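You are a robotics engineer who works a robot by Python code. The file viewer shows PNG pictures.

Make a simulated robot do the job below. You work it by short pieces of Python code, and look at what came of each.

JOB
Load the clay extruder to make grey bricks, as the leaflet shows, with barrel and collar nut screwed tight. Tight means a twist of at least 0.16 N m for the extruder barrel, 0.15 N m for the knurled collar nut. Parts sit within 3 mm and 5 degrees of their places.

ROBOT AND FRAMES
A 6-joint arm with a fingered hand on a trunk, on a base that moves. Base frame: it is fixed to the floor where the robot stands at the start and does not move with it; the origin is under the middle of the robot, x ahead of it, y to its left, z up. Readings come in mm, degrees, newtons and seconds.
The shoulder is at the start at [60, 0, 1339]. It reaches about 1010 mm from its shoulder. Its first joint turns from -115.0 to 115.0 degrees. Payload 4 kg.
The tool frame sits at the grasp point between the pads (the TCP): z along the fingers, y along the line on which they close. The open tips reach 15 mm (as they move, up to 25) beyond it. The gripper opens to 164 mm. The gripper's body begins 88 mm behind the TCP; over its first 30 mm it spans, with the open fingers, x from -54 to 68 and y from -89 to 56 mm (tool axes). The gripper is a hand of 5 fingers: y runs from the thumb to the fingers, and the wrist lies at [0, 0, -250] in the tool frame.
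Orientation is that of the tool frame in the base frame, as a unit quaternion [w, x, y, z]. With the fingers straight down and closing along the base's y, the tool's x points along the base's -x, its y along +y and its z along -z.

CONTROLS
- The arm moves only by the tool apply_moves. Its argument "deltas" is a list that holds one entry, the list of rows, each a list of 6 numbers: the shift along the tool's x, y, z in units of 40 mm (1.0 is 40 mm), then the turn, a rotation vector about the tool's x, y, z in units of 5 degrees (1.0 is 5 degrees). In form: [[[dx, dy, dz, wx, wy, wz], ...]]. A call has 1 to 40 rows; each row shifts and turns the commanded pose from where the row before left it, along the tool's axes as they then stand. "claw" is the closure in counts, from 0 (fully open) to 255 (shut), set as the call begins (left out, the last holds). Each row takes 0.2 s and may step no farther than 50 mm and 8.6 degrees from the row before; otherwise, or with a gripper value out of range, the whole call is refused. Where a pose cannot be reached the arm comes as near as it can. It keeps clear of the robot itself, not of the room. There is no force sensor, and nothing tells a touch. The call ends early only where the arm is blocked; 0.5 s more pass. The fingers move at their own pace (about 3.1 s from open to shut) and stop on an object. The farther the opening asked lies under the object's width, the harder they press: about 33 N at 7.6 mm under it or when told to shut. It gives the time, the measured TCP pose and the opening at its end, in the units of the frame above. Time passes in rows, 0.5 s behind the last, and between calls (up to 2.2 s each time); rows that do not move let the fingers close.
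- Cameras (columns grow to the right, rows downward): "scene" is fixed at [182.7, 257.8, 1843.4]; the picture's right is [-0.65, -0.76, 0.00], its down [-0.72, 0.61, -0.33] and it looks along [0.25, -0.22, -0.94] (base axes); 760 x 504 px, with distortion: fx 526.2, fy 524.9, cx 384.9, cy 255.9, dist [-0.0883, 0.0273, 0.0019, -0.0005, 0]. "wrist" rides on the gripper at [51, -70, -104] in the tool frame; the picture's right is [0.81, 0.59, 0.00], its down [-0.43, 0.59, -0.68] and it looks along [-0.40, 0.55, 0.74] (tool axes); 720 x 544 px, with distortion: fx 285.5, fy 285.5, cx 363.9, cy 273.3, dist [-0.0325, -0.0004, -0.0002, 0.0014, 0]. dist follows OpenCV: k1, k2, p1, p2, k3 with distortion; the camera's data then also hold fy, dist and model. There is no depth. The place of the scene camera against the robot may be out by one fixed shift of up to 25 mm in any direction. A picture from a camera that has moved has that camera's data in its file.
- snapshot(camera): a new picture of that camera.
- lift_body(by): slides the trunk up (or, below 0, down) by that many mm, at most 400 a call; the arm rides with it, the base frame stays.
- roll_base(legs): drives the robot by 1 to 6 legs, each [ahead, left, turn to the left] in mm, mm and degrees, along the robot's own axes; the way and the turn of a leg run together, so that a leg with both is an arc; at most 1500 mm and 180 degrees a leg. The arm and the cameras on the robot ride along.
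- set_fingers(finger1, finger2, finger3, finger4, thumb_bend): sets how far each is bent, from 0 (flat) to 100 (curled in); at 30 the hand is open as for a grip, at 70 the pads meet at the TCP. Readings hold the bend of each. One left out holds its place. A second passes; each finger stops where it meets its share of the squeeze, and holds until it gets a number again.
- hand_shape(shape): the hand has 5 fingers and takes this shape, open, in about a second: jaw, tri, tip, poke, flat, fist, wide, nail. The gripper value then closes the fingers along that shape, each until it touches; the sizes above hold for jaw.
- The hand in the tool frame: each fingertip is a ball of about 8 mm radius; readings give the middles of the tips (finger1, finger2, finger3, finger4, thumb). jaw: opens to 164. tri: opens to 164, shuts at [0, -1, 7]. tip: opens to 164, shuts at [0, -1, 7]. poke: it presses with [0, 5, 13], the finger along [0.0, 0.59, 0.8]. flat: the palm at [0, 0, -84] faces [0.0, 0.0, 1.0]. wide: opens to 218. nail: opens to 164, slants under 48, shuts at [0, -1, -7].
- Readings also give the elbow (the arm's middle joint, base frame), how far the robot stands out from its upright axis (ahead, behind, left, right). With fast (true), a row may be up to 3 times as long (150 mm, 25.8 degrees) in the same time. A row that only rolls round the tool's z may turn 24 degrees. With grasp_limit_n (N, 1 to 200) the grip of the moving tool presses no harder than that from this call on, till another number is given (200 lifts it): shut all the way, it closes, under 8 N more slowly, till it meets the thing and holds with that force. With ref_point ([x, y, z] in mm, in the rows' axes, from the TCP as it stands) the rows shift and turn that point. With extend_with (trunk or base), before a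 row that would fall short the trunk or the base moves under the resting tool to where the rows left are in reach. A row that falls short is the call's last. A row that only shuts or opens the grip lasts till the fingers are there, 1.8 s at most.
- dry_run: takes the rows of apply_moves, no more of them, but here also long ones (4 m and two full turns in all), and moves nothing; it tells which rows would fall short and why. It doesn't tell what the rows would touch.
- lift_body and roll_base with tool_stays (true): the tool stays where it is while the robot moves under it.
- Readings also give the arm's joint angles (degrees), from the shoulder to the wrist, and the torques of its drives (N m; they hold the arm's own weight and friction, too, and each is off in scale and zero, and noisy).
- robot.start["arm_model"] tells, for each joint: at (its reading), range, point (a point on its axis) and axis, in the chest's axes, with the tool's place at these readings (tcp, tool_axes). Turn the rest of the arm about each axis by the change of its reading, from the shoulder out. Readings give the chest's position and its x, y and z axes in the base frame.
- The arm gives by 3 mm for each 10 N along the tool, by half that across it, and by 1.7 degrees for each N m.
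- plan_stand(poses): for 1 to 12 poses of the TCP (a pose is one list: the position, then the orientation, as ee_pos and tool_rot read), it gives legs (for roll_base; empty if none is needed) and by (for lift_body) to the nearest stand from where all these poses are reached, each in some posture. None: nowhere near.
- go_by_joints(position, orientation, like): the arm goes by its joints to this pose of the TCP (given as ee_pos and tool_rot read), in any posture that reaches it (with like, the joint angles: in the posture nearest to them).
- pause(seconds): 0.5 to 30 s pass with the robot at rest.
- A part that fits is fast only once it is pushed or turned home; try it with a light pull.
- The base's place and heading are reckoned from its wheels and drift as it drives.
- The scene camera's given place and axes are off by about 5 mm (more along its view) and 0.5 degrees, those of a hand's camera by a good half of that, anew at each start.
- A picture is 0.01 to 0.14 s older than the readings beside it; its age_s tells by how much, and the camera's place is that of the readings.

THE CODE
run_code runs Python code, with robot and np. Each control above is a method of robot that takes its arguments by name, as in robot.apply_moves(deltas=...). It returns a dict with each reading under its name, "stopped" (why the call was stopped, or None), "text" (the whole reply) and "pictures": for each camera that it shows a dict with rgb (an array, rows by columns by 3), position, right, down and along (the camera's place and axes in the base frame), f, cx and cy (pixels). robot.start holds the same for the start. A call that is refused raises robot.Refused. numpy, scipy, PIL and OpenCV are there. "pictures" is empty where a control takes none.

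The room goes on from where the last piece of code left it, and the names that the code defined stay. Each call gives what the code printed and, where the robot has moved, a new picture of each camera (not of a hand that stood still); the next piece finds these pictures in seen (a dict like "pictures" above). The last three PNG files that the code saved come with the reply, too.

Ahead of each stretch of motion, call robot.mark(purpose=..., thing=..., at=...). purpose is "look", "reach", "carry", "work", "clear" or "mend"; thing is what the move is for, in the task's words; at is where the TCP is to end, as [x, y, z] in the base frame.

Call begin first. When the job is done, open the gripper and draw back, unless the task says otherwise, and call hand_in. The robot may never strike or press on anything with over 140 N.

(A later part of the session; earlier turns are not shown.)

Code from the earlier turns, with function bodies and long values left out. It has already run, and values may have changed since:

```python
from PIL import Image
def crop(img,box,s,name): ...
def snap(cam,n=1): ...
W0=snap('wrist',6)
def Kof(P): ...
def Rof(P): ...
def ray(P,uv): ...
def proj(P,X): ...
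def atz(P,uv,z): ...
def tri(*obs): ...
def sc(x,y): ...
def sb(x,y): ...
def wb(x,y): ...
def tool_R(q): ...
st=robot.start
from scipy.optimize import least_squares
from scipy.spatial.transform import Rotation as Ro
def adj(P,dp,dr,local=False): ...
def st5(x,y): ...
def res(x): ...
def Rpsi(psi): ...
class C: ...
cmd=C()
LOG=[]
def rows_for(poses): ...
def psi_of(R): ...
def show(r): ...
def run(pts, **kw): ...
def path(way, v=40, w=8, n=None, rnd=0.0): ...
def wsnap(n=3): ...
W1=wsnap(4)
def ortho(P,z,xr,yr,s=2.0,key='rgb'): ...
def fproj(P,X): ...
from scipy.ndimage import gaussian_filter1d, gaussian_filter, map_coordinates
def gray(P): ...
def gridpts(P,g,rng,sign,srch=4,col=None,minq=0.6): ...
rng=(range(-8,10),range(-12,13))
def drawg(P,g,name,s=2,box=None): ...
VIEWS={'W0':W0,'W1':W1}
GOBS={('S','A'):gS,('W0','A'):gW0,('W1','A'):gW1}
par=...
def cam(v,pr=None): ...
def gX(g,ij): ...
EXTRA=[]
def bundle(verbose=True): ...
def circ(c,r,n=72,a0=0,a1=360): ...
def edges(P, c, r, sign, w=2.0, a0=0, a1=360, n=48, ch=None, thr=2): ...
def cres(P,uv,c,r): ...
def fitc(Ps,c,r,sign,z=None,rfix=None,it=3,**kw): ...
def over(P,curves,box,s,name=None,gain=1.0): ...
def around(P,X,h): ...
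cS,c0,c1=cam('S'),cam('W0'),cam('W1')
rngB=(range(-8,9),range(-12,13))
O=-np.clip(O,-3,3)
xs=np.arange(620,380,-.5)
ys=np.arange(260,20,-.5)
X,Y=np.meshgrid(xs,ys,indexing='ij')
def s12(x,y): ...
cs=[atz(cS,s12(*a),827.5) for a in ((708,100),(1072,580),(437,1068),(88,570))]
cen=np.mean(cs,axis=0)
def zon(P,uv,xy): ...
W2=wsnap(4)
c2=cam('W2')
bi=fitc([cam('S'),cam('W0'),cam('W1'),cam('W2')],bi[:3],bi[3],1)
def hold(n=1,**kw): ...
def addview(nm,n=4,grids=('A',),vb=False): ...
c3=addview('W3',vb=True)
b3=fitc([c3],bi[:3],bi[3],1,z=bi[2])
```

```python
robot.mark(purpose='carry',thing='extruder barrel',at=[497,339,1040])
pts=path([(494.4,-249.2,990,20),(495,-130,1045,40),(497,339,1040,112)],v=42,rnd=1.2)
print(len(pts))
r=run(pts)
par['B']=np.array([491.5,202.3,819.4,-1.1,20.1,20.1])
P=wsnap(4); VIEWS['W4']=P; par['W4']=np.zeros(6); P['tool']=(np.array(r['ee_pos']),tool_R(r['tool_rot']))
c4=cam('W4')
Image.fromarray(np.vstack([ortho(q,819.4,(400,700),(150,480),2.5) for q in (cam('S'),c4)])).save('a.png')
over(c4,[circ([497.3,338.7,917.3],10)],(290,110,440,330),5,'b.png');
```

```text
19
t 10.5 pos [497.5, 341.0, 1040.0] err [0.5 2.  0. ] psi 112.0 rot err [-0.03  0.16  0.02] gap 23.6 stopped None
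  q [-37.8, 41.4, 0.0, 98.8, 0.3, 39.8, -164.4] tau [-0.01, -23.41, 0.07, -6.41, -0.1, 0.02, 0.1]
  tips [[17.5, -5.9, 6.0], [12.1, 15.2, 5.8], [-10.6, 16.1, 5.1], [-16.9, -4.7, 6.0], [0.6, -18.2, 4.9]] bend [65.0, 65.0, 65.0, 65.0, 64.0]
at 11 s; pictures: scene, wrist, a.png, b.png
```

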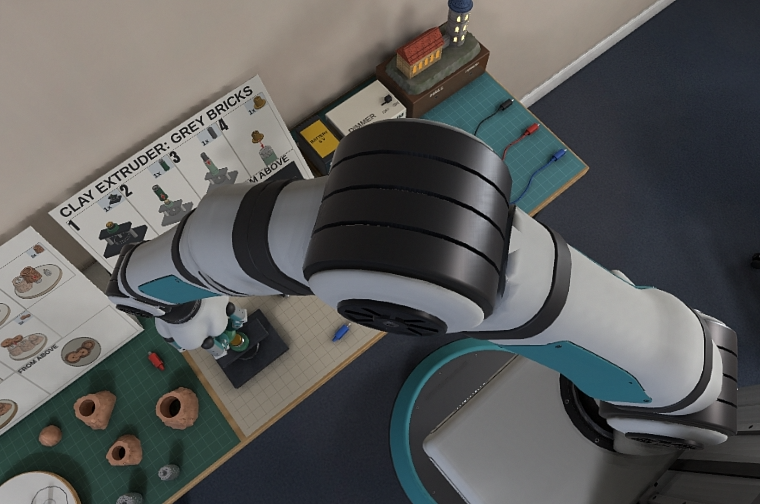

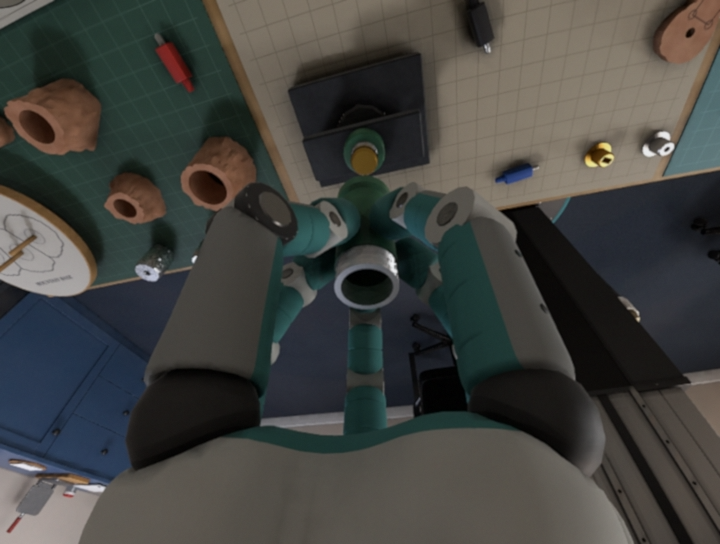

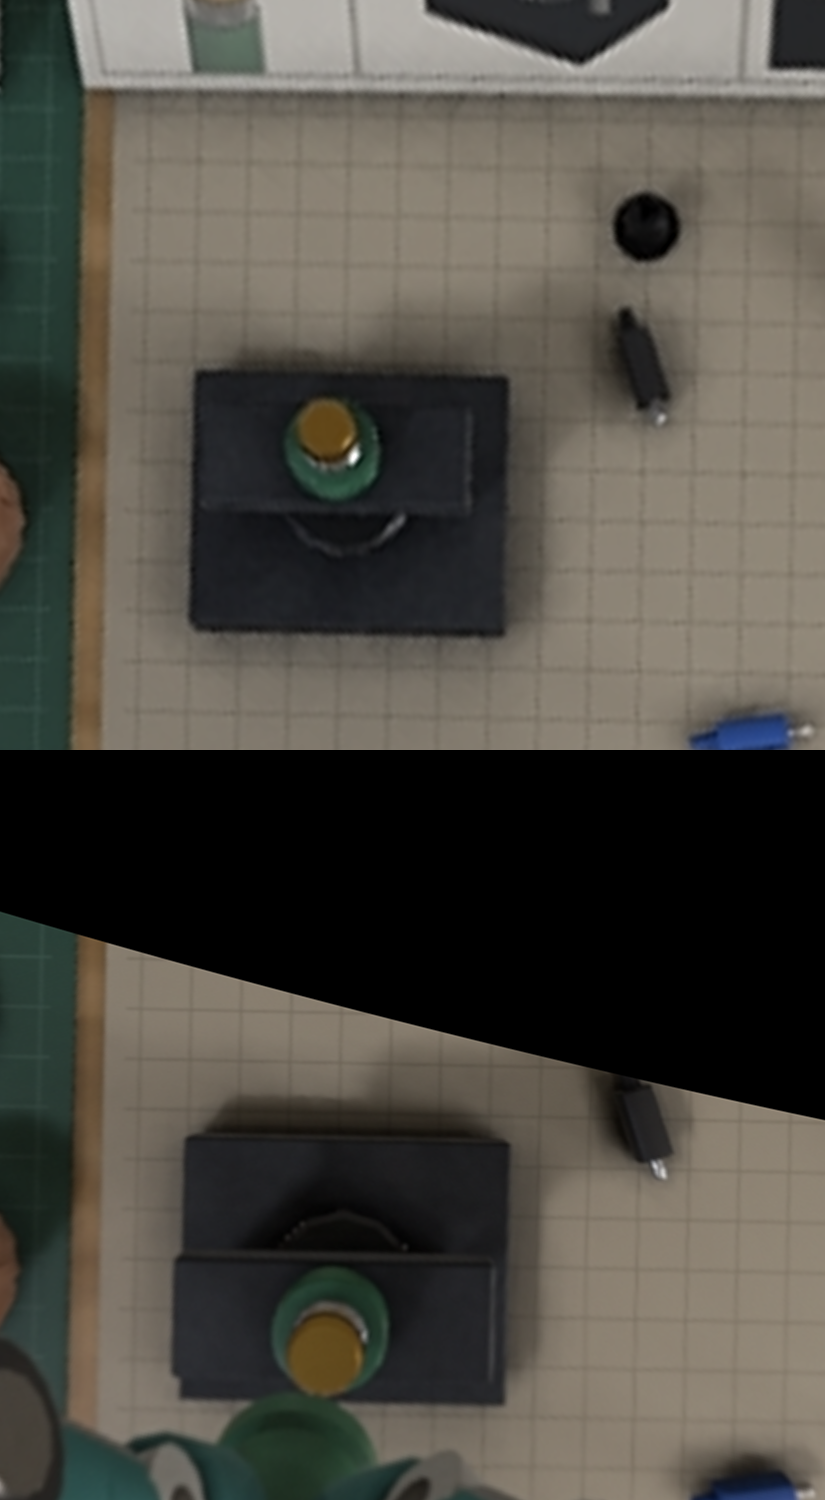

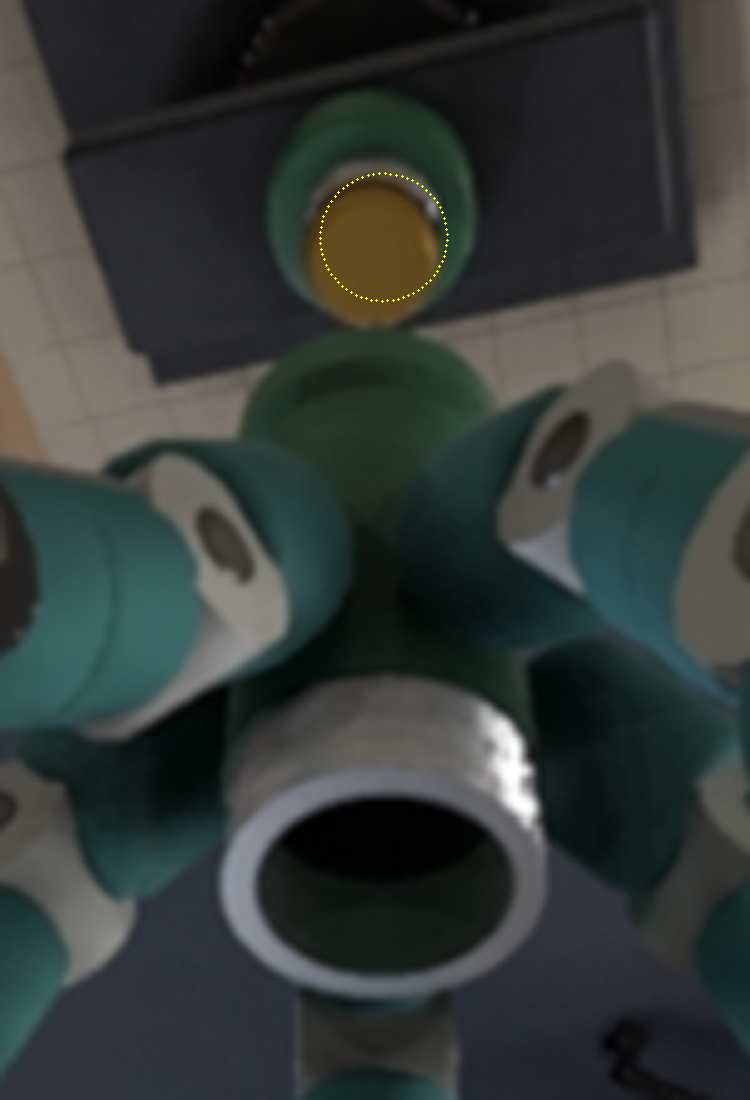

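```python
# crossing seen in the scene ortho at px (590,518) -> x=700-518/2.5, y=480-590/2.5
par['B']=np.array([700-519/2.5,480-591/2.5,819.4,-1.1,20.1,20.1])
rngB=(range(-8,9),range(-13,11))
EXTRA[0]=lambda pr,c: np.r_[(pr['A'][4:6]-20)/0.005,(pr['B'][4:6]-20)/0.2]
for it in range(2):
    GOBS[('S','B')]=gridpts(cam('S'),par['B'],rngB,-1,srch=5 if it==0 else 3,minq=0.3)
    GOBS[('W4','B')]=gridpts(cam('W4'),par['B'],rngB,-1,srch=5 if it==0 else 3,minq=0.45)
    if it: GOBS[('W0','B')]=gridpts(cam('W0'),par['B'],rngB,-1,srch=3,minq=0.45)
    bundle(it==1)
cS,c4=cam('S'),cam('W4')
yel=lambda f: f[...,0]-f[...,2]
X=tri((cS,s12(426,472)),(c4,(290+(373+.5)/5-.5,110+(258+.5)/5-.5))); print(X)
br=fitc([cS,c4],X[0],10,-1,ch=yel)
over(c4,[circ(br,br[3]),circ([*br[:2],897],17.5),circ([*br[:2],887],17.5),circ([*br[:2],907],11.5)],(335,120,395,185),16,'a.png',1.6);
over(cS,[circ(br,br[3]),circ([*br[:2],897],17.5),circ([*br[:2],887],17.5)],(222,325,256,360),24,'b.png',1.6);
```

```text
S [ 11.34 -15.68  -0.58   0.09   0.33   0.36] +- [1.26 1.   1.43 0.05 0.07 0.12]
M [-0.37  1.46  1.24 -0.14  0.05 -0.11] +- [0.71 1.21 1.1  0.06 0.1  0.1 ]
A [ 500.97 -255.59  820.21   -1.2    20.01   19.99] +- [0.69 0.74 1.41 0.13 0.   0.  ]
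W0 [-0.25  0.22 -0.26 -0.07 -0.    0.  ] +- [0.38 0.4  0.33 0.07 0.06 0.05]
W1 [ 0.37  0.12  0.39 -0.03 -0.07  0.04] +- [0.31 0.3  0.28 0.06 0.06 0.05]
W2 [ 0.14 -0.11  0.07  0.01  0.06 -0.02] +- [0.3  0.3  0.28 0.06 0.06 0.05]
W3 [ 0.05 -0.05  0.07  0.01  0.06 -0.02] +- [0.3  0.3  0.28 0.06 0.06 0.05]
B [491.53 244.77 820.24  -1.21  20.    20.02] +- [0.72 0.72 1.45 0.13 0.02 0.02]
W4 [-0.07 -0.19 -0.26 -0.    0.04 -0.03] +- [0.57 0.57 0.36 0.06 0.08 0.06]
{('S', 'A'): (250, 0.04), ('W0', 'A'): (187, 0.04), ('W1', 'A'): (113, 0.05), ('W2', 'A'): (81, 0.05), ('W3', 'A'): (80, 0.04), ('S', 'B'): (213, 0.03), ('W4', 'B'): (98, 0.05)} 81.9577138825816
(array([495.13681222, 339.72946553, 922.14361972]), [array([-0.,  0.]), array([ 0., -0.])])
circle [494.7  340.02 920.83  10.6 ] n [48, 48] med 0.1
at 11 s; pictures: a.png, b.png
```

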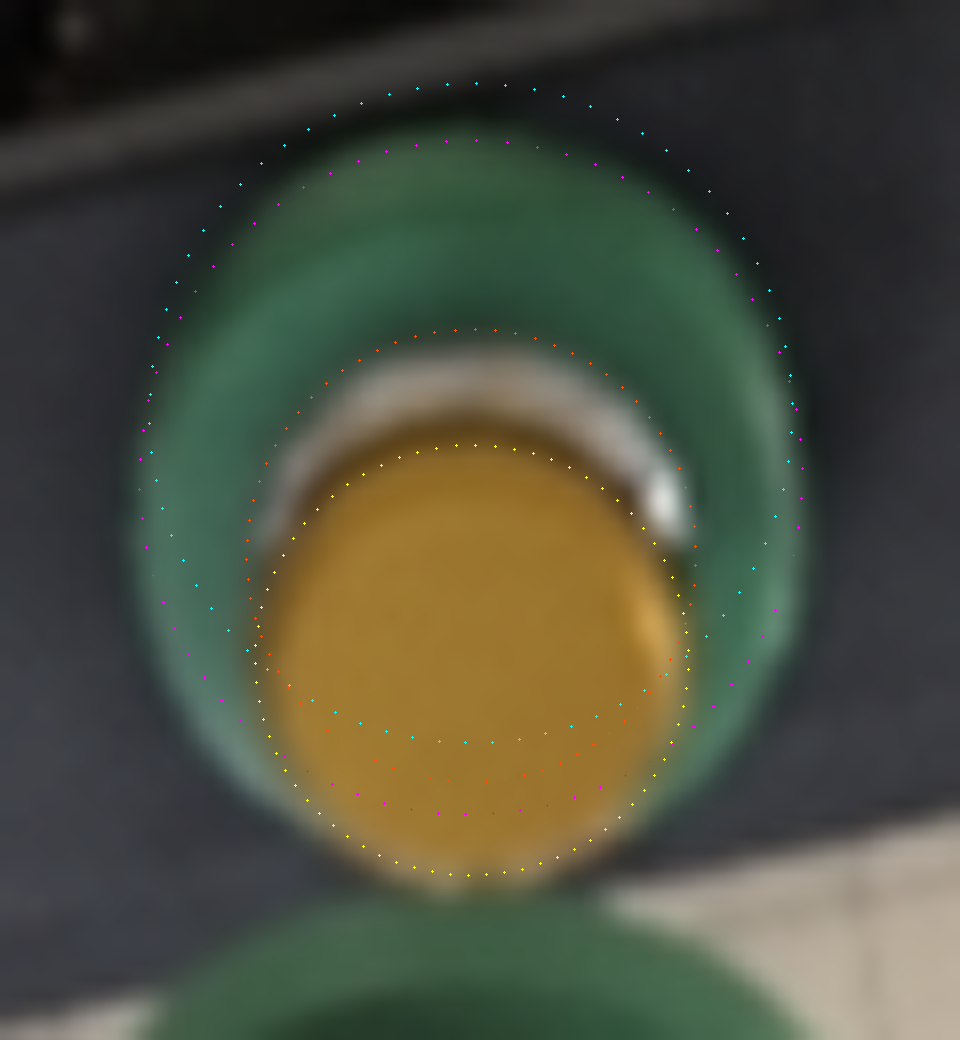

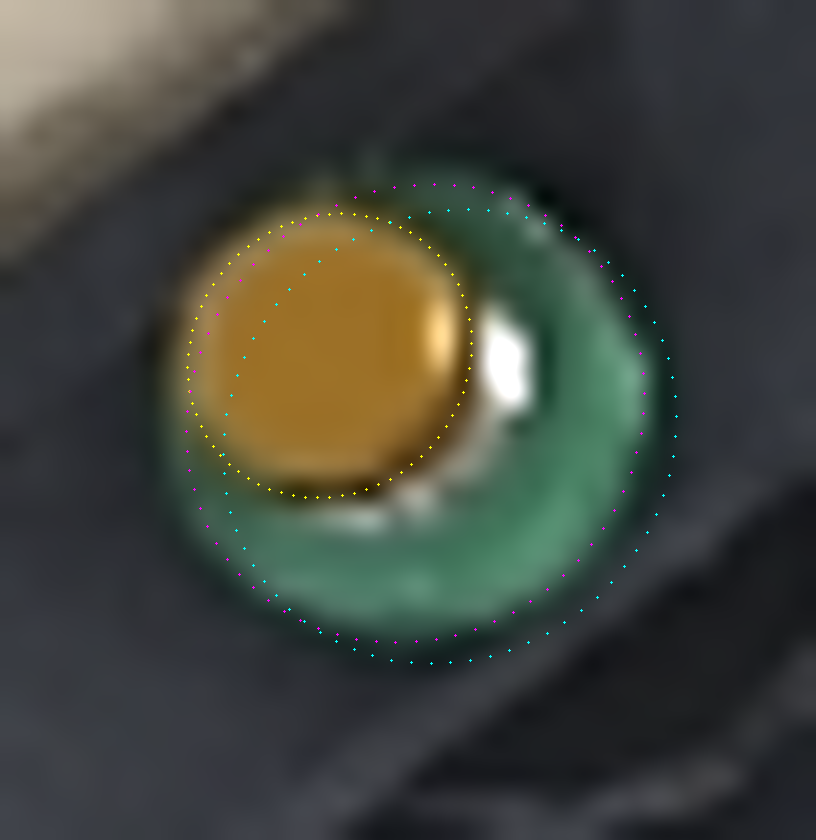

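```python
def toolpose(v):
    P=VIEWS[v]; p,R=P['tool']; e=par[v]; dR=Ro.from_rotvec(np.radians(e[3:])).as_matrix()
    return p+e[:3],dR@R
W2['tool']=(np.array(LOG[1]['ee_pos']),tool_R(LOG[1]['tool_rot']))
bi=fitc([cam('S'),cam('W0'),cam('W1'),cam('W2')],bi[:3]+[0,1,1],bi[3],1)
ZT=par['A'][2]
grn=lambda f: f[...,1]-0.5*(f[...,0]+f[...,2])
c2=cam('W2'); az=np.degrees(np.arctan2(*(c2['position']-bi[:3])[[1,0]]))
b2=fitc([c2],bi[:3],bi[3],1,z=bi[2])
for v in ('W2','W3','W4'):
    c=cam(v); p,R=toolpose(v)
    t=fitc([c],p+[0,0,16.5],b2[3],1,rfix=b2[3],w=3)
    print(v,'top in tool',(R.T@(t[:3]-p)).round(2),'world off',(t[:3]-p).round(2))
    az=np.degrees(np.arctan2(*(c['position']-p)[[1,0]]))
    zb=t[2]-(bi[2]-ZT)
    fb=fitc([c],[t[0],t[1],zb],16.7,-1,z=zb,rfix=16.7,ch=grn,a0=az-65,a1=az+65,w=2.5,thr=0.5)
    print('   foot off',(fb[:3]-p).round(2),(R.T@(fb[:3]-p)).round(2))
    if v!='W3': over(c,[circ(t,t[3]),circ(fb,16.7),circ([t[0],t[1],zb],16.7)],(325,165,405,315),8,'a.png' if v=='W2' else 'b.png',1.5)
print(toolpose('W4')[0])
```

```text
circle [ 493.81 -247.48  895.34   10.97] n [48, 48, 48, 48] med 0.13
circle [ 493.82 -247.48  895.34   11.01] n [48] med 0.1
circle [ 493.82 -247.48  895.35   11.01] n [48] med 0.1
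W2 top in tool [ -0.82   0.97 -16.77] world off [ 0.47  1.12 16.78]
circle [ 494.06 -247.6   820.21   16.7 ] n [44] med 0.27
   foot off [  0.72   1.01 -58.36] [-1.03  0.45 58.36]
circle [ 492.94 -248.01  896.82   11.01] n [48] med 0.1
W3 top in tool [  0.03   0.63 -18.25] world off [-0.21  0.54 18.25]
circle [ 493.59 -247.52  821.68   16.7 ] n [47] med 0.28
   foot off [  0.44   1.03 -56.88] [-0.8   0.68 56.88]
circle [ 506.19  337.17 1068.82   11.01] n [32] med 0.84
W4 top in tool [  6.63  -6.66 -29.11] world off [ 8.76 -3.64 29.08]
circle [509.61 338.52 993.69  16.7 ] n [12] med 0.91
   foot off [ 12.18  -2.29 -46.05] [  6.72 -10.6   46.01]
[ 497.42971541  340.81420056 1039.73824626]
at 11 s; pictures: a.png, b.png
```

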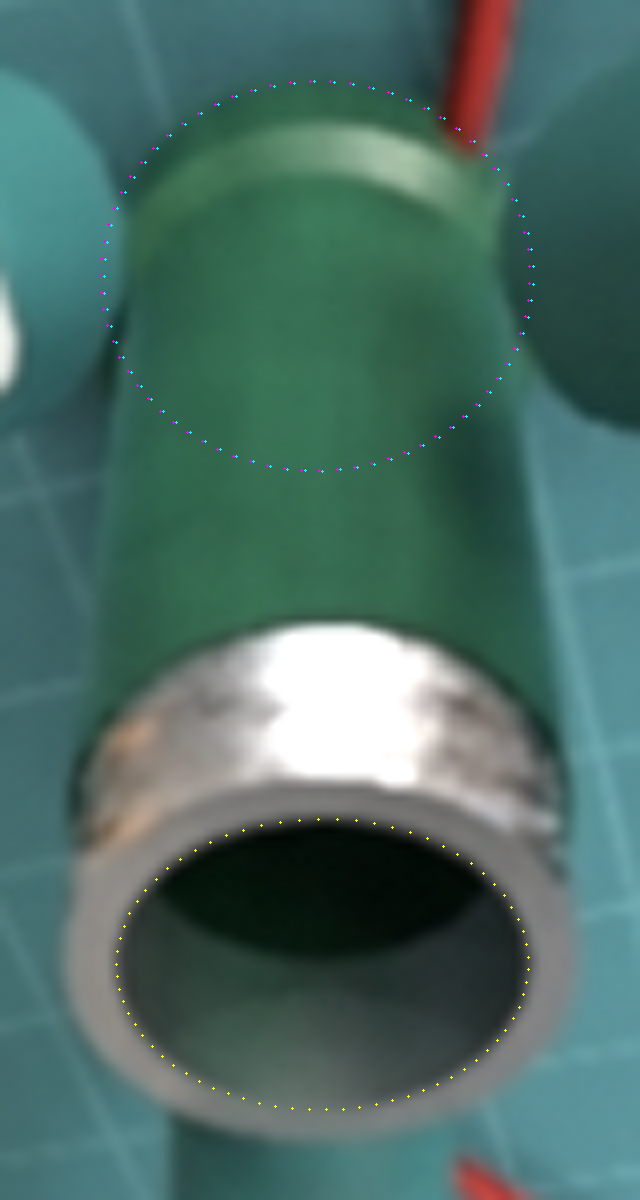

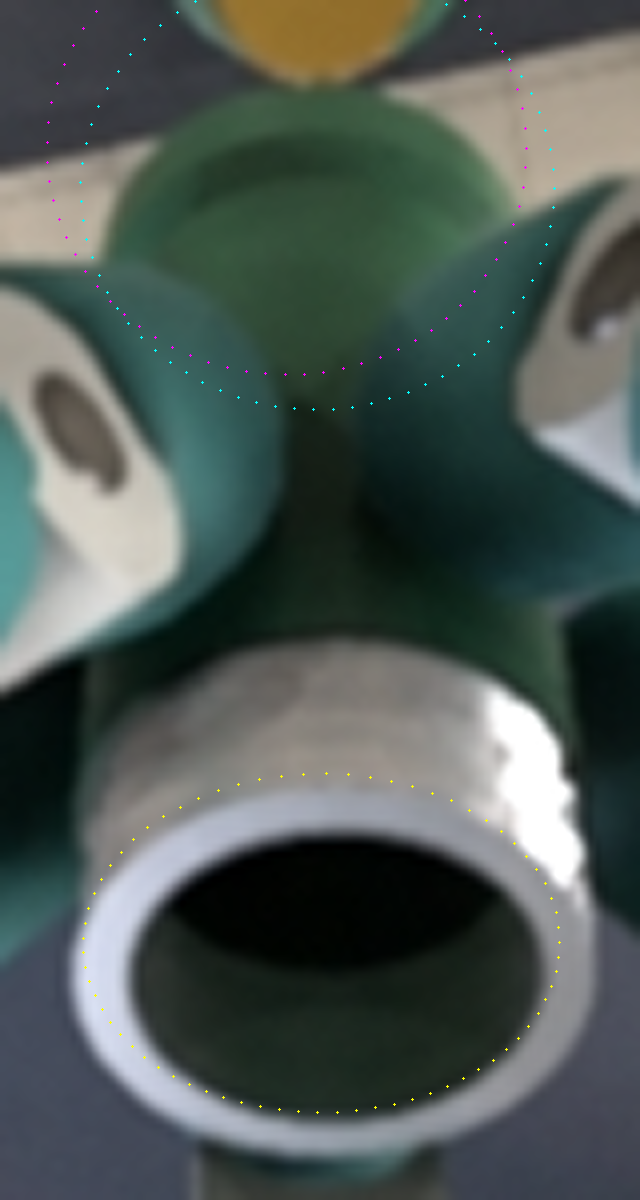

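```python
def held_barrel(v,t0=(0,0.6,-18.2),name='b.png'):
    c=cam(v); p,R=toolpose(v)
    t=fitc([c],p+R@np.array(t0),b2[3],1,rfix=b2[3],w=1.8)
    az=np.degrees(np.arctan2(*(c['position']-p)[[1,0]])); zb=t[2]-75.1
    fb=fitc([c],[t[0],t[1],zb],16.7,-1,z=zb,rfix=16.7,ch=grn,a0=az-65,a1=az+65,w=2.0,thr=0.5)
    print(v,'top tool',(R.T@(t[:3]-p)).round(2),'foot tool',(R.T@(fb[:3]-p)).round(2),'tcp',p.round(2))
    over(c,[circ(t,t[3]),circ(fb,16.7),circ([t[0],t[1],zb],16.7),circ(br,br[3]),circ([*br[:2],907],17.5)],(315,135,415,315),7,name,1.5)
    return t,fb
t,fb=held_barrel('W4')
```

```text
circle [ 504.9   338.05 1067.69   11.01] n [25] med 0.44
circle [513.29 338.41 992.59  16.7 ] n [23] med 0.43
W4 top tool [  5.34  -5.8  -27.98] foot tool [  8.2  -13.97  47.09] tcp [ 497.43  340.81 1039.74]
at 11 s; pictures: b.png
```

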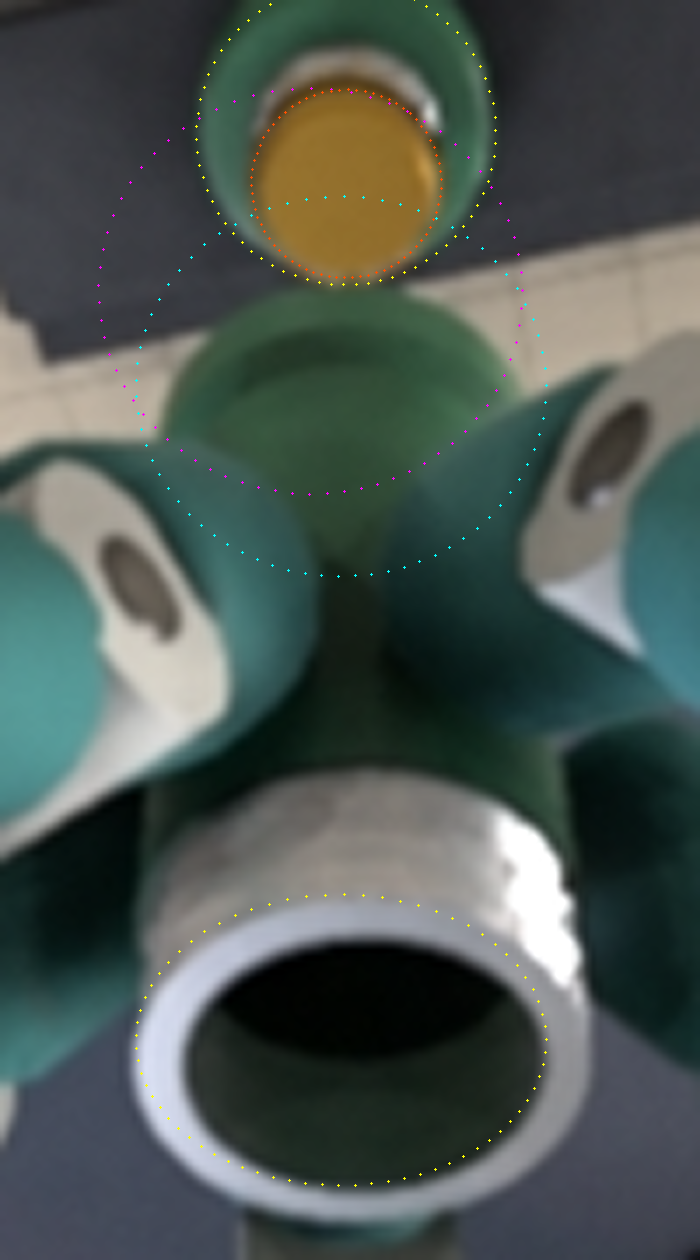

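```python
W0['tool']=(np.array(st['ee_pos']),tool_R(st['tool_rot'])); W1['tool']=(np.array(LOG[0]['ee_pos']),tool_R(LOG[0]['tool_rot']))
for v,P in VIEWS.items():
    p,R=P['tool']; print(v,(R.T@(P['position']-p)).round(2),(Rof(P)@R).round(4).tolist())
c=cam('W4'); p,R=toolpose('W4')
over(c,[circ(p+R@np.array([0,.6,-18.2]),11)],(315,135,415,315),7,'b.png',1.5);
```

```text
W0 [  51.   -71.3 -103.6] [[0.8092, 0.5876, -0.0018], [-0.433, 0.5941, -0.6778], [-0.3972, 0.5492, 0.7352]]
W1 [  51.47  -71.38 -103.96] [[0.8092, 0.5875, -0.0007], [-0.4328, 0.5951, -0.6772], [-0.3974, 0.5483, 0.7358]]
W2 [  51.33  -70.58 -103.31] [[0.8098, 0.5868, 0.0017], [-0.4314, 0.597, -0.6764], [-0.3978, 0.547, 0.7365]]
W3 [  51.33  -70.68 -103.16] [[0.8098, 0.5867, 0.0013], [-0.4308, 0.5961, -0.6776], [-0.3983, 0.5481, 0.7354]]
W4 [  51.64  -68.34 -104.32] [[0.809, 0.5876, -0.0001], [-0.432, 0.5946, -0.678], [-0.3984, 0.5487, 0.735]]
at 11 s; pictures: b.png
```

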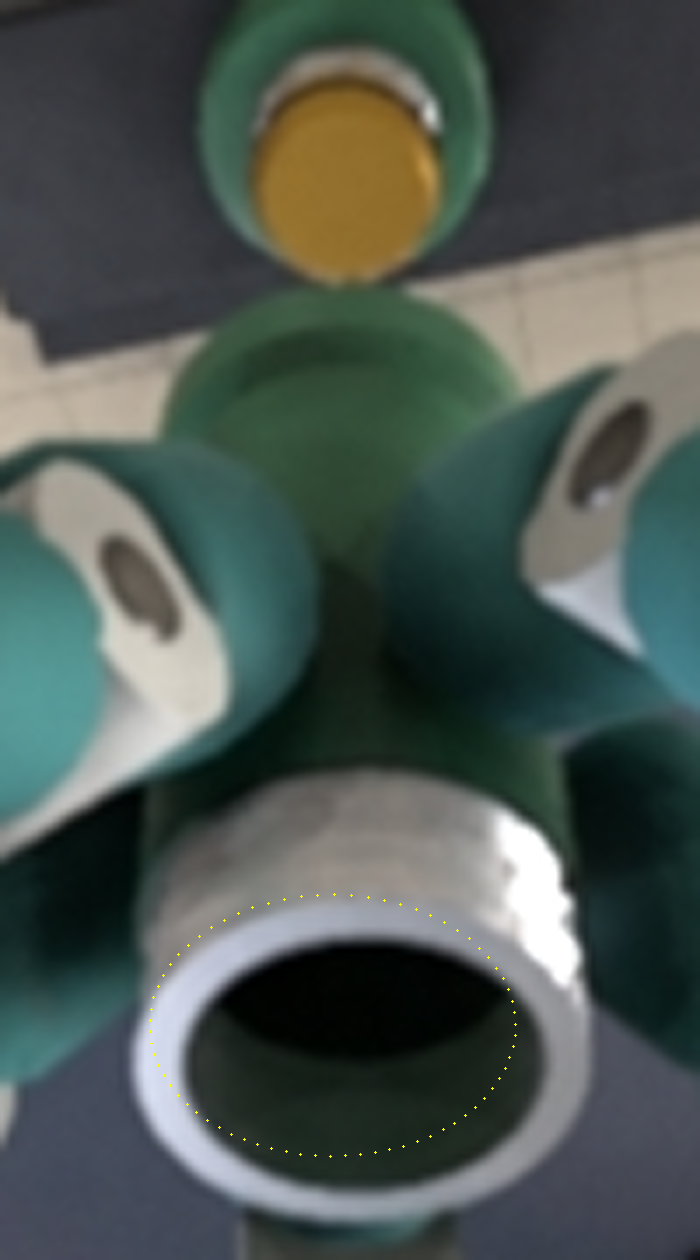

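```python
MC=np.array([[0.8092,0.5876,-0.0008],[-0.4325,0.5946,-0.6778],[-0.3978,0.5487,0.7353]]); u,_,vt=np.linalg.svd(MC); MC=u@vt
PC=np.array([51.1,-70.5,-103.6])
def tool_from(P):
    R=Rof(P).T@MC; u,_,vt=np.linalg.svd(R); R=u@vt
    return np.array(P['position'])-R@PC,R
for v,P in VIEWS.items():
    P['tool']=tool_from(P); print(v,(P['tool'][0]-P['cmd'][0]).round(2),np.degrees(Ro.from_matrix(P['tool'][1]@P['cmd'][1].T).as_rotvec()).round(2))
def addview(nm,n=4,grids=('A',),vb=False):
    P=wsnap(n); P['tool']=tool_from(P); VIEWS[nm]=P; par[nm]=np.zeros(6)
    print(nm,'rest err',(P['tool'][0]-P['cmd'][0]).round(2),np.degrees(Ro.from_matrix(P['tool'][1]@P['cmd'][1].T).as_rotvec()).round(2))
    for g in grids: GOBS[(nm,g)]=gridpts(cam(nm),par[g],rng if g=='A' else rngB,1 if g=='A' else -1,srch=3,minq=0.45)
    if vb: bundle()
    return cam(nm)
t,fb=held_barrel('W3',name='a.png')
t,fb=held_barrel('W4')
```

```text
W0 [ 0.02 -0.73  0.01] [0.04 0.04 0.  ]
W1 [-0.38 -0.23  1.69] [ 0.07  0.03 -0.18]
W2 [-1.29  0.32  0.05] [ 0.09 -0.06 -0.13]
W3 [-1.35  0.39  0.03] [ 0.07 -0.09 -0.12]
W4 [-1.32  0.78  0.76] [0.01 0.17 0.01]
circle [ 492.94 -248.01  896.82   11.01] n [48] med 0.11
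circle [ 493.56 -247.51  821.72   16.7 ] n [48] med 0.3
W3 top tool [ -0.15   0.87 -18.72] foot tool [-0.83  1.06 56.38] tcp [ 493.1  -248.86  878.1 ]
circle [ 493.86  339.45 1058.6    11.01] n [48] med 0.13
circle [494.2 340.3 983.5  16.7] n [48] med 0.18
W4 top tool [ -0.55   1.73 -18.1 ] foot tool [-1.1   0.84 57.  ] tcp [ 495.61  339.59 1040.5 ]
at 11 s; pictures: a.png, b.png
```

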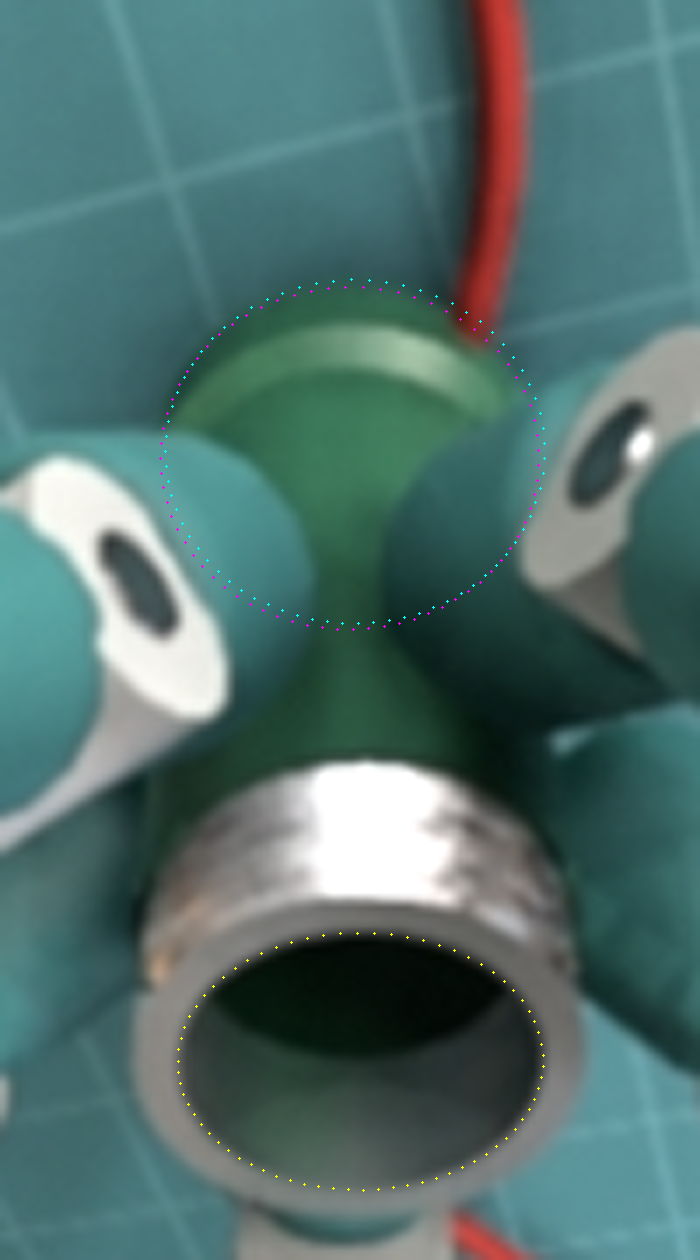

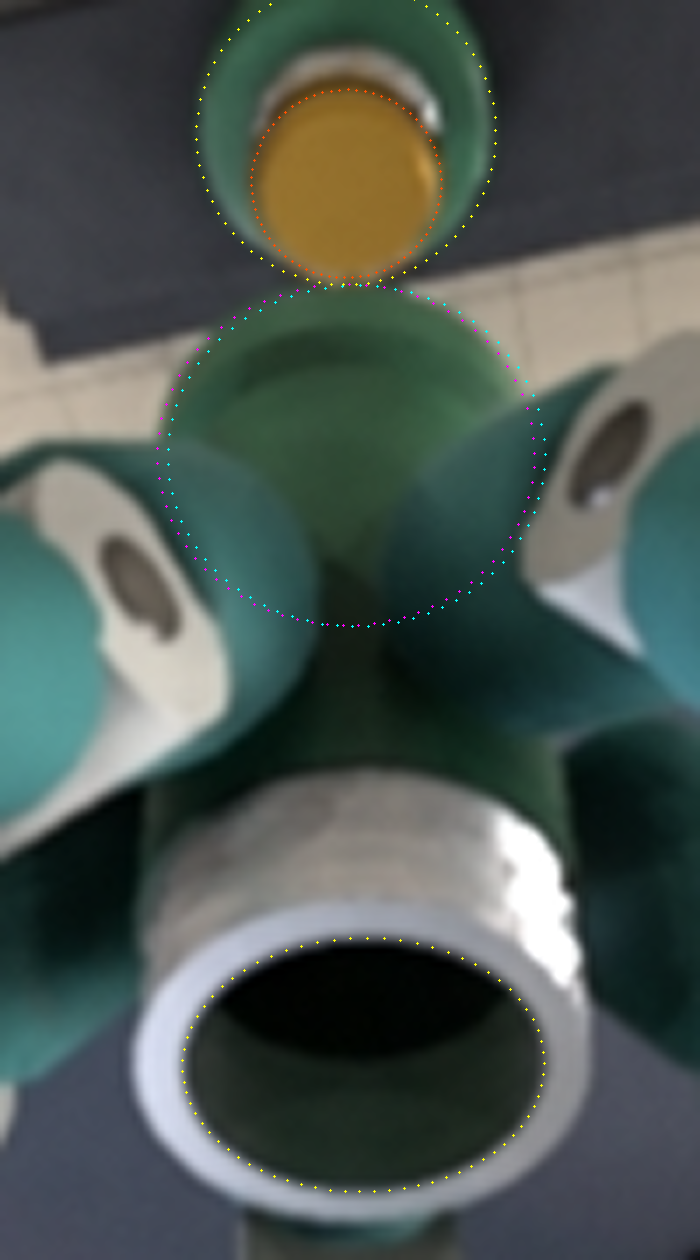

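```python
robot.mark(purpose='carry',thing='extruder barrel',at=[497.5,339,982])
r=run(path([(497.5,338.9,982,112)],v=20))
c5=addview('W5',grids=('B',),vb=True)
br=fitc([cam('S'),cam('W4')],br[:3],br[3],-1,ch=yel)
t,fb=held_barrel('W5',t0=(-.5,1.5,-18.2))
```

```text
t 12.7 pos [497.7, 340.4, 982.2] err [0.2 1.5 0.2] psi 111.9 rot err [ 0.06  0.1  -0.14] gap 23.6 stopped None
  q [-37.7, 48.5, 0.0, 96.9, 0.4, 34.6, -164.5] tau [-0.2, -24.23, 0.1, -6.18, -0.15, 0.02, 0.0]
  tips [[17.3, -4.8, 6.2], [12.1, 15.2, 5.8], [-10.6, 16.1, 5.1], [-16.9, -4.7, 6.0], [0.6, -18.2, 4.9]] bend [65.0, 65.0, 65.0, 65.0, 64.0]
W5 rest err [-0.73  1.95 -1.82] [ 0.13  0.09 -0.1 ]
S [ 11.39 -15.19  -0.6    0.08   0.31   0.36] +- [1.19 0.97 1.42 0.05 0.07 0.11]
M [-0.14  1.83  1.1  -0.13  0.05 -0.11] +- [0.68 1.18 1.1  0.05 0.09 0.1 ]
A [ 500.83 -255.34  820.34   -1.2    20.01   19.99] +- [0.67 0.7  1.4  0.12 0.   0.  ]
W0 [-0.29  0.2  -0.45 -0.08  0.    0.  ] +- [0.38 0.39 0.32 0.06 0.06 0.05]
W1 [ 0.4   0.13  0.17 -0.04 -0.07  0.05] +- [0.31 0.3  0.27 0.06 0.06 0.05]
W2 [ 0.17 -0.1  -0.16  0.    0.06 -0.02] +- [0.3  0.3  0.27 0.05 0.05 0.05]
W3 [ 0.08 -0.04 -0.16 -0.    0.06 -0.02] +- [0.3  0.3  0.27 0.05 0.05 0.05]
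B [491.43 244.99 820.2   -1.21  20.    20.02] +- [0.62 0.67 1.43 0.12 0.02 0.02]
W4 [ 0.02  0.17 -0.65  0.01  0.03 -0.02] +- [0.44 0.43 0.32 0.06 0.07 0.05]
W5 [-0.11 -0.41  1.29 -0.01  0.04 -0.02] +- [0.44 0.43 0.31 0.06 0.07 0.05]
{('S', 'A'): (250, 0.04), ('W0', 'A'): (187, 0.04), ('W1', 'A'): (113, 0.05), ('W2', 'A'): (81, 0.05), ('W3', 'A'): (80, 0.04), ('S', 'B'): (213, 0.03), ('W4', 'B'): (98, 0.05), ('W5', 'B'): (75, 0.03)} 88.2195200338725
circle [494.59 340.22 920.84  10.6 ] n [48, 48] med 0.1
circle [494.48 340.16 999.87  11.01] n [48] med 0.12
circle [495.12 341.25 924.77  16.7 ] n [47] med 0.41
W5 top tool [ -0.6    2.15 -18.4 ] foot tool [-1.16  1.05 56.7 ] tcp [496.66 340.44 981.47]
at 13 s; pictures: scene, wrist, b.png
```

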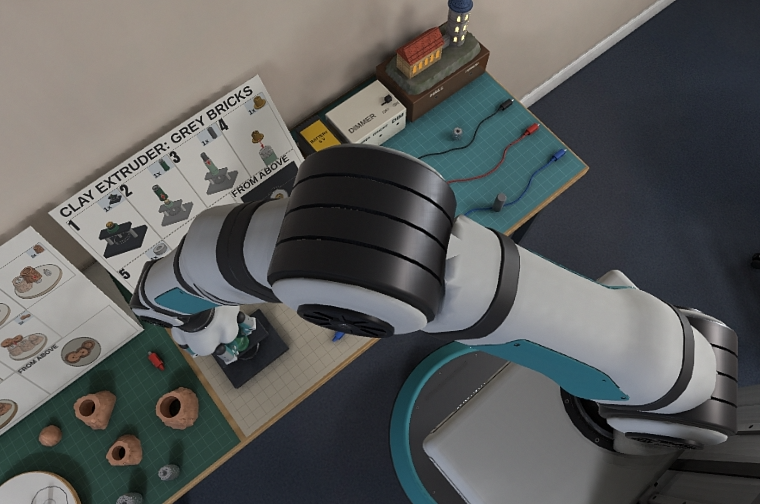

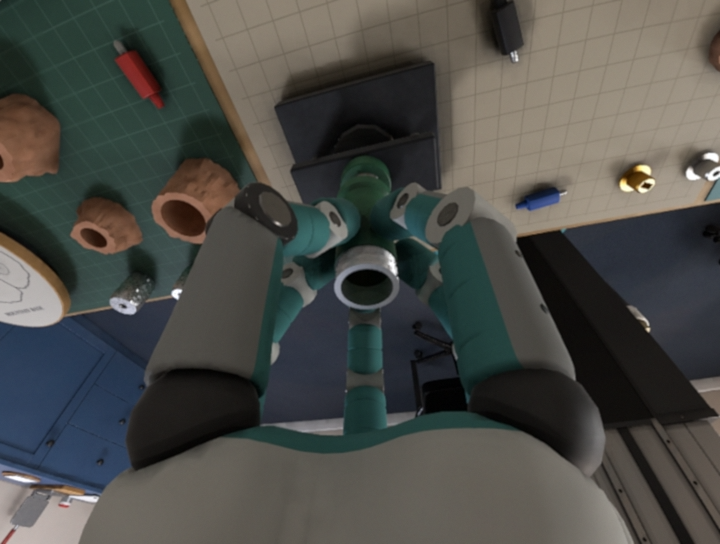

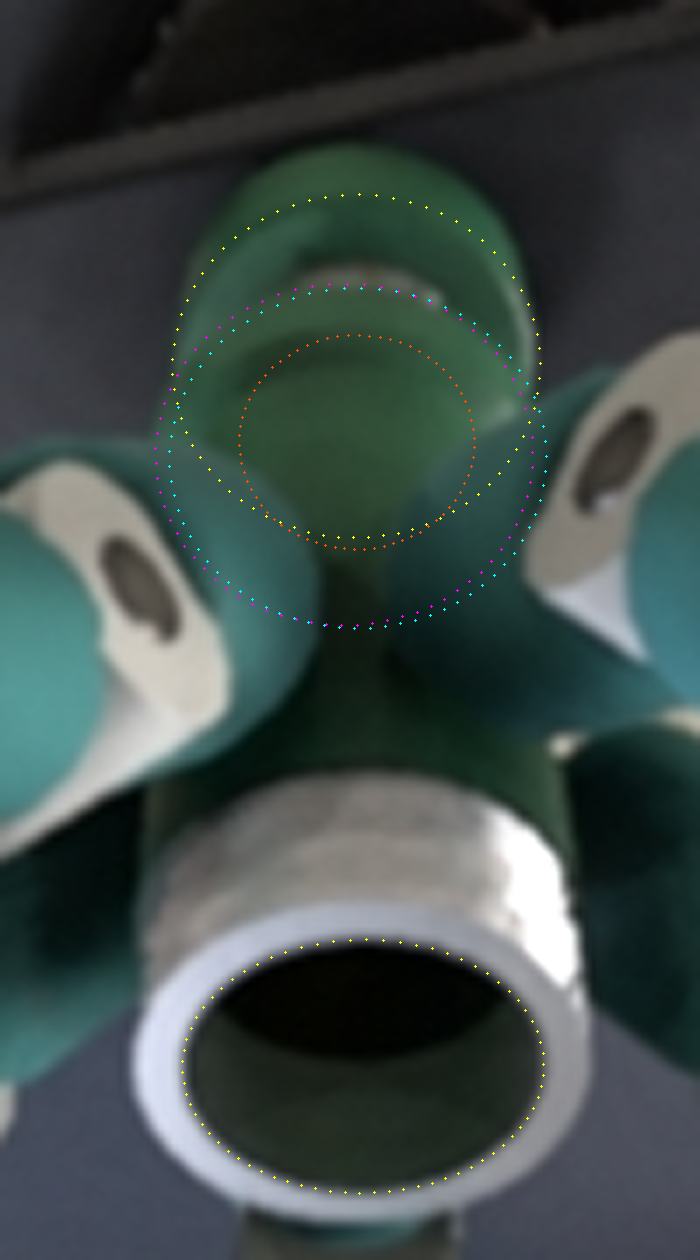

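```python
def solo(nm,grids=('B',),n=3):
    # pose of one view from the grid alone, all else fixed
    addview(nm,n=n,grids=grids)
    for it in range(2):
        def f(e):
            pr=dict(par); pr[nm]=e; c=cam(nm,pr); r=[e[:3]/1.0,e[3:]/0.12]
            for g in grids:
                ob=GOBS[(nm,g)]
                if len(ob): d=(fproj(c,gX(par[g],[o[:2] for o in ob]))-np.array([o[2] for o in ob])).ravel()/0.2; r.append(d/np.sqrt(np.sqrt(1+(d/2)**2)))
            return np.concatenate(r)
        par[nm]=least_squares(f,par[nm]).x
        if it==0:
            for g in grids: GOBS[(nm,g)]=gridpts(cam(nm),par[g],rng if g=='A' else rngB,1 if g=='A' else -1,srch=2.5,minq=0.45)
    p,R=toolpose(nm); P=VIEWS[nm]
    print(nm,'n',[len(GOBS[(nm,g)]) for g in grids],'tcp',p.round(2),'vs cmd',(p-P['cmd'][0]).round(2),'rot',np.degrees(Ro.from_matrix(R@P['cmd'][1].T).as_rotvec()).round(2))
    return cam(nm)
robot.mark(purpose='carry',thing='extruder barrel',at=[497.1,338,974])
r=run([(497.1,338.0,980.5,112),(497.1,338.0,978,112),(497.1,338.0,975.5,112),(497.1,338.0,974,112)])
c=solo('W6'); t,fb=held_barrel('W6',t0=(-.5,2,-18.4))
```

```text
t 13.8 pos [497.3, 338.6, 974.3] err [0.2 0.6 0.3] psi 111.9 rot err [ 0.22  0.13 -0.14] gap 23.7 stopped None
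  q [-37.5, 49.1, 0.0, 97.0, 0.5, 33.8, -164.8] tau [0.1, -23.9, -0.27, -5.63, -0.21, 0.1, 0.11]
  tips [[17.3, -4.8, 6.2], [12.1, 15.2, 5.8], [-10.6, 16.1, 5.1], [-16.9, -4.7, 6.0], [0.6, -18.2, 4.9]] bend [65.0, 65.0, 65.0, 65.0, 64.0]
W6 rest err [-0.73 -0.44  0.96] [ 0.15  0.14 -0.08]
W6 n [84] tcp [496.47 338.2  974.99] vs cmd [-0.63  0.2   0.99] rot [ 0.24  0.15 -0.14]
circle [494.51 337.71 993.64  11.01] n [48] med 0.2
circle [494.99 339.05 918.54  16.7 ] n [48] med 0.31
W6 top tool [ -0.37   2.02 -18.64] foot tool [-1.07  1.01 56.46] tcp [496.47 338.2  974.99]
at 14 s; pictures: scene, wrist, b.png
```

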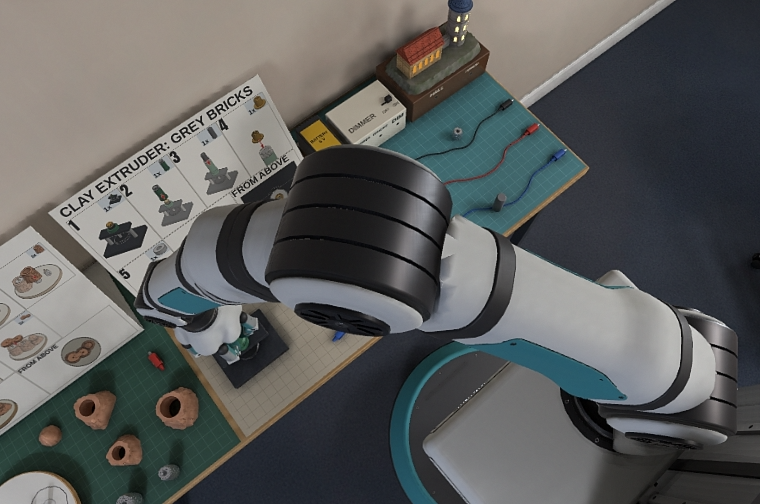

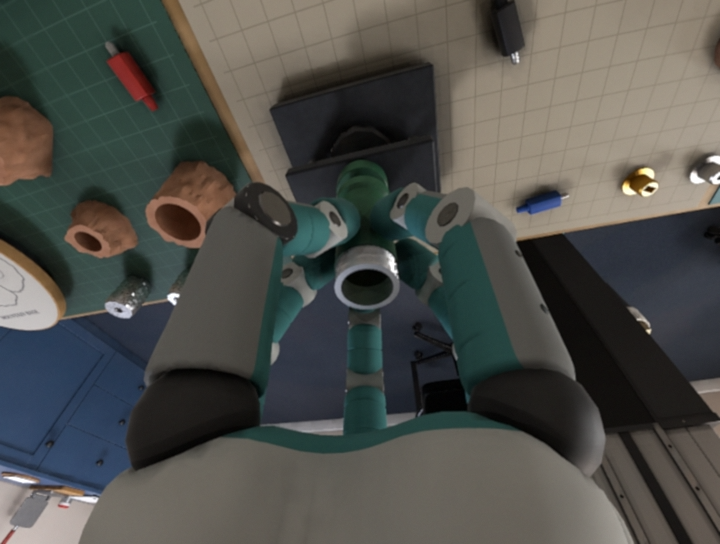

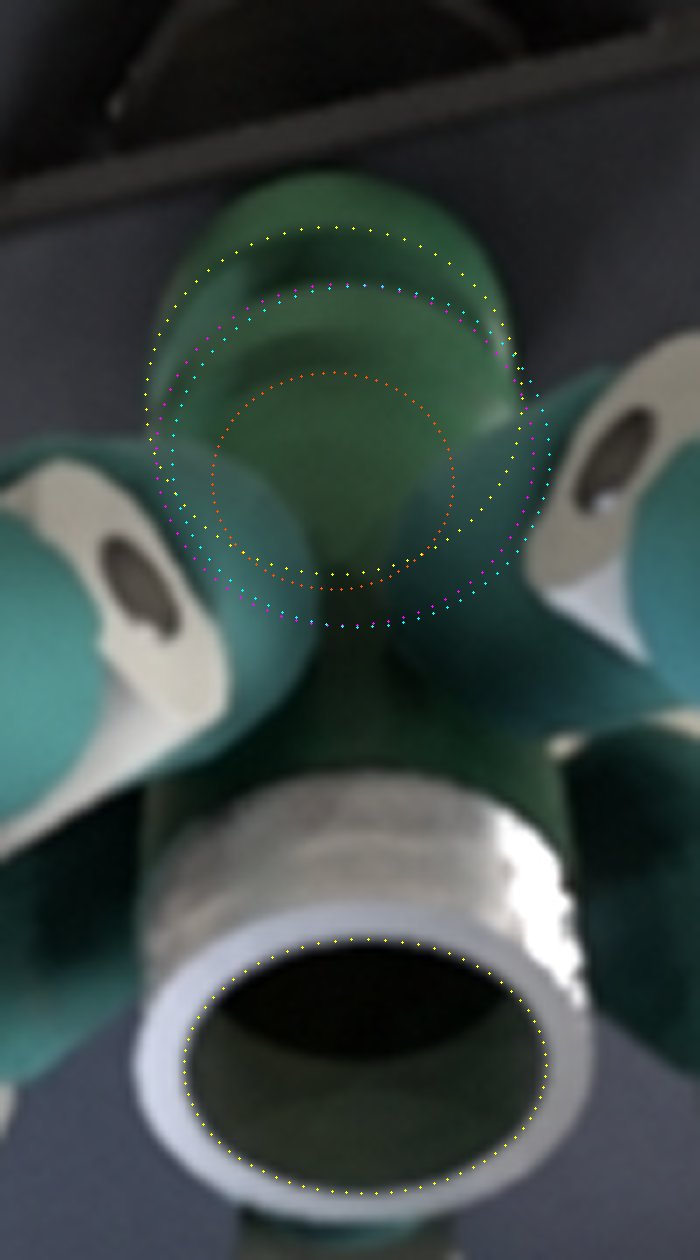

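```python
robot.mark(purpose='carry',thing='extruder barrel',at=[497,338.9,970])
r=run([(497.0,338.9,973.5,112),(497.0,338.9,972,112),(497.0,338.9,970,112)])
c=solo('W7'); t,fb=held_barrel('W7',t0=(-.5,2,-18.4))
```

```text
t 14.7 pos [497.8, 339.9, 970.3] err [0.8 1.  0.3] psi 111.9 rot err [-0.03  0.16 -0.14] gap 23.7 stopped None
  q [-37.7, 49.7, 0.0, 96.7, 0.4, 33.7, -164.6] tau [-0.06, -23.9, 0.05, -6.46, -0.16, 0.03, 0.1]
  tips [[17.3, -4.8, 6.2], [12.1, 15.2, 5.8], [-10.6, 16.1, 5.1], [-16.9, -4.7, 6.0], [0.6, -18.2, 4.9]] bend [65.0, 65.0, 65.0, 65.0, 64.0]
W7 rest err [-0.84  0.03 -0.03] [ 0.1   0.15 -0.12]
W7 n [83] tcp [496.01 339.26 970.8 ] vs cmd [-0.99  0.36  0.8 ] rot [ 0.12  0.18 -0.11]
circle [493.95 339.04 989.3   11.01] n [48] med 0.11
circle [494.56 340.02 914.2   16.7 ] n [46] med 0.35
W7 top tool [ -0.63   2.04 -18.5 ] foot tool [-1.07  0.94 56.6 ] tcp [496.01 339.26 970.8 ]
at 15 s; pictures: scene, wrist, b.png
```

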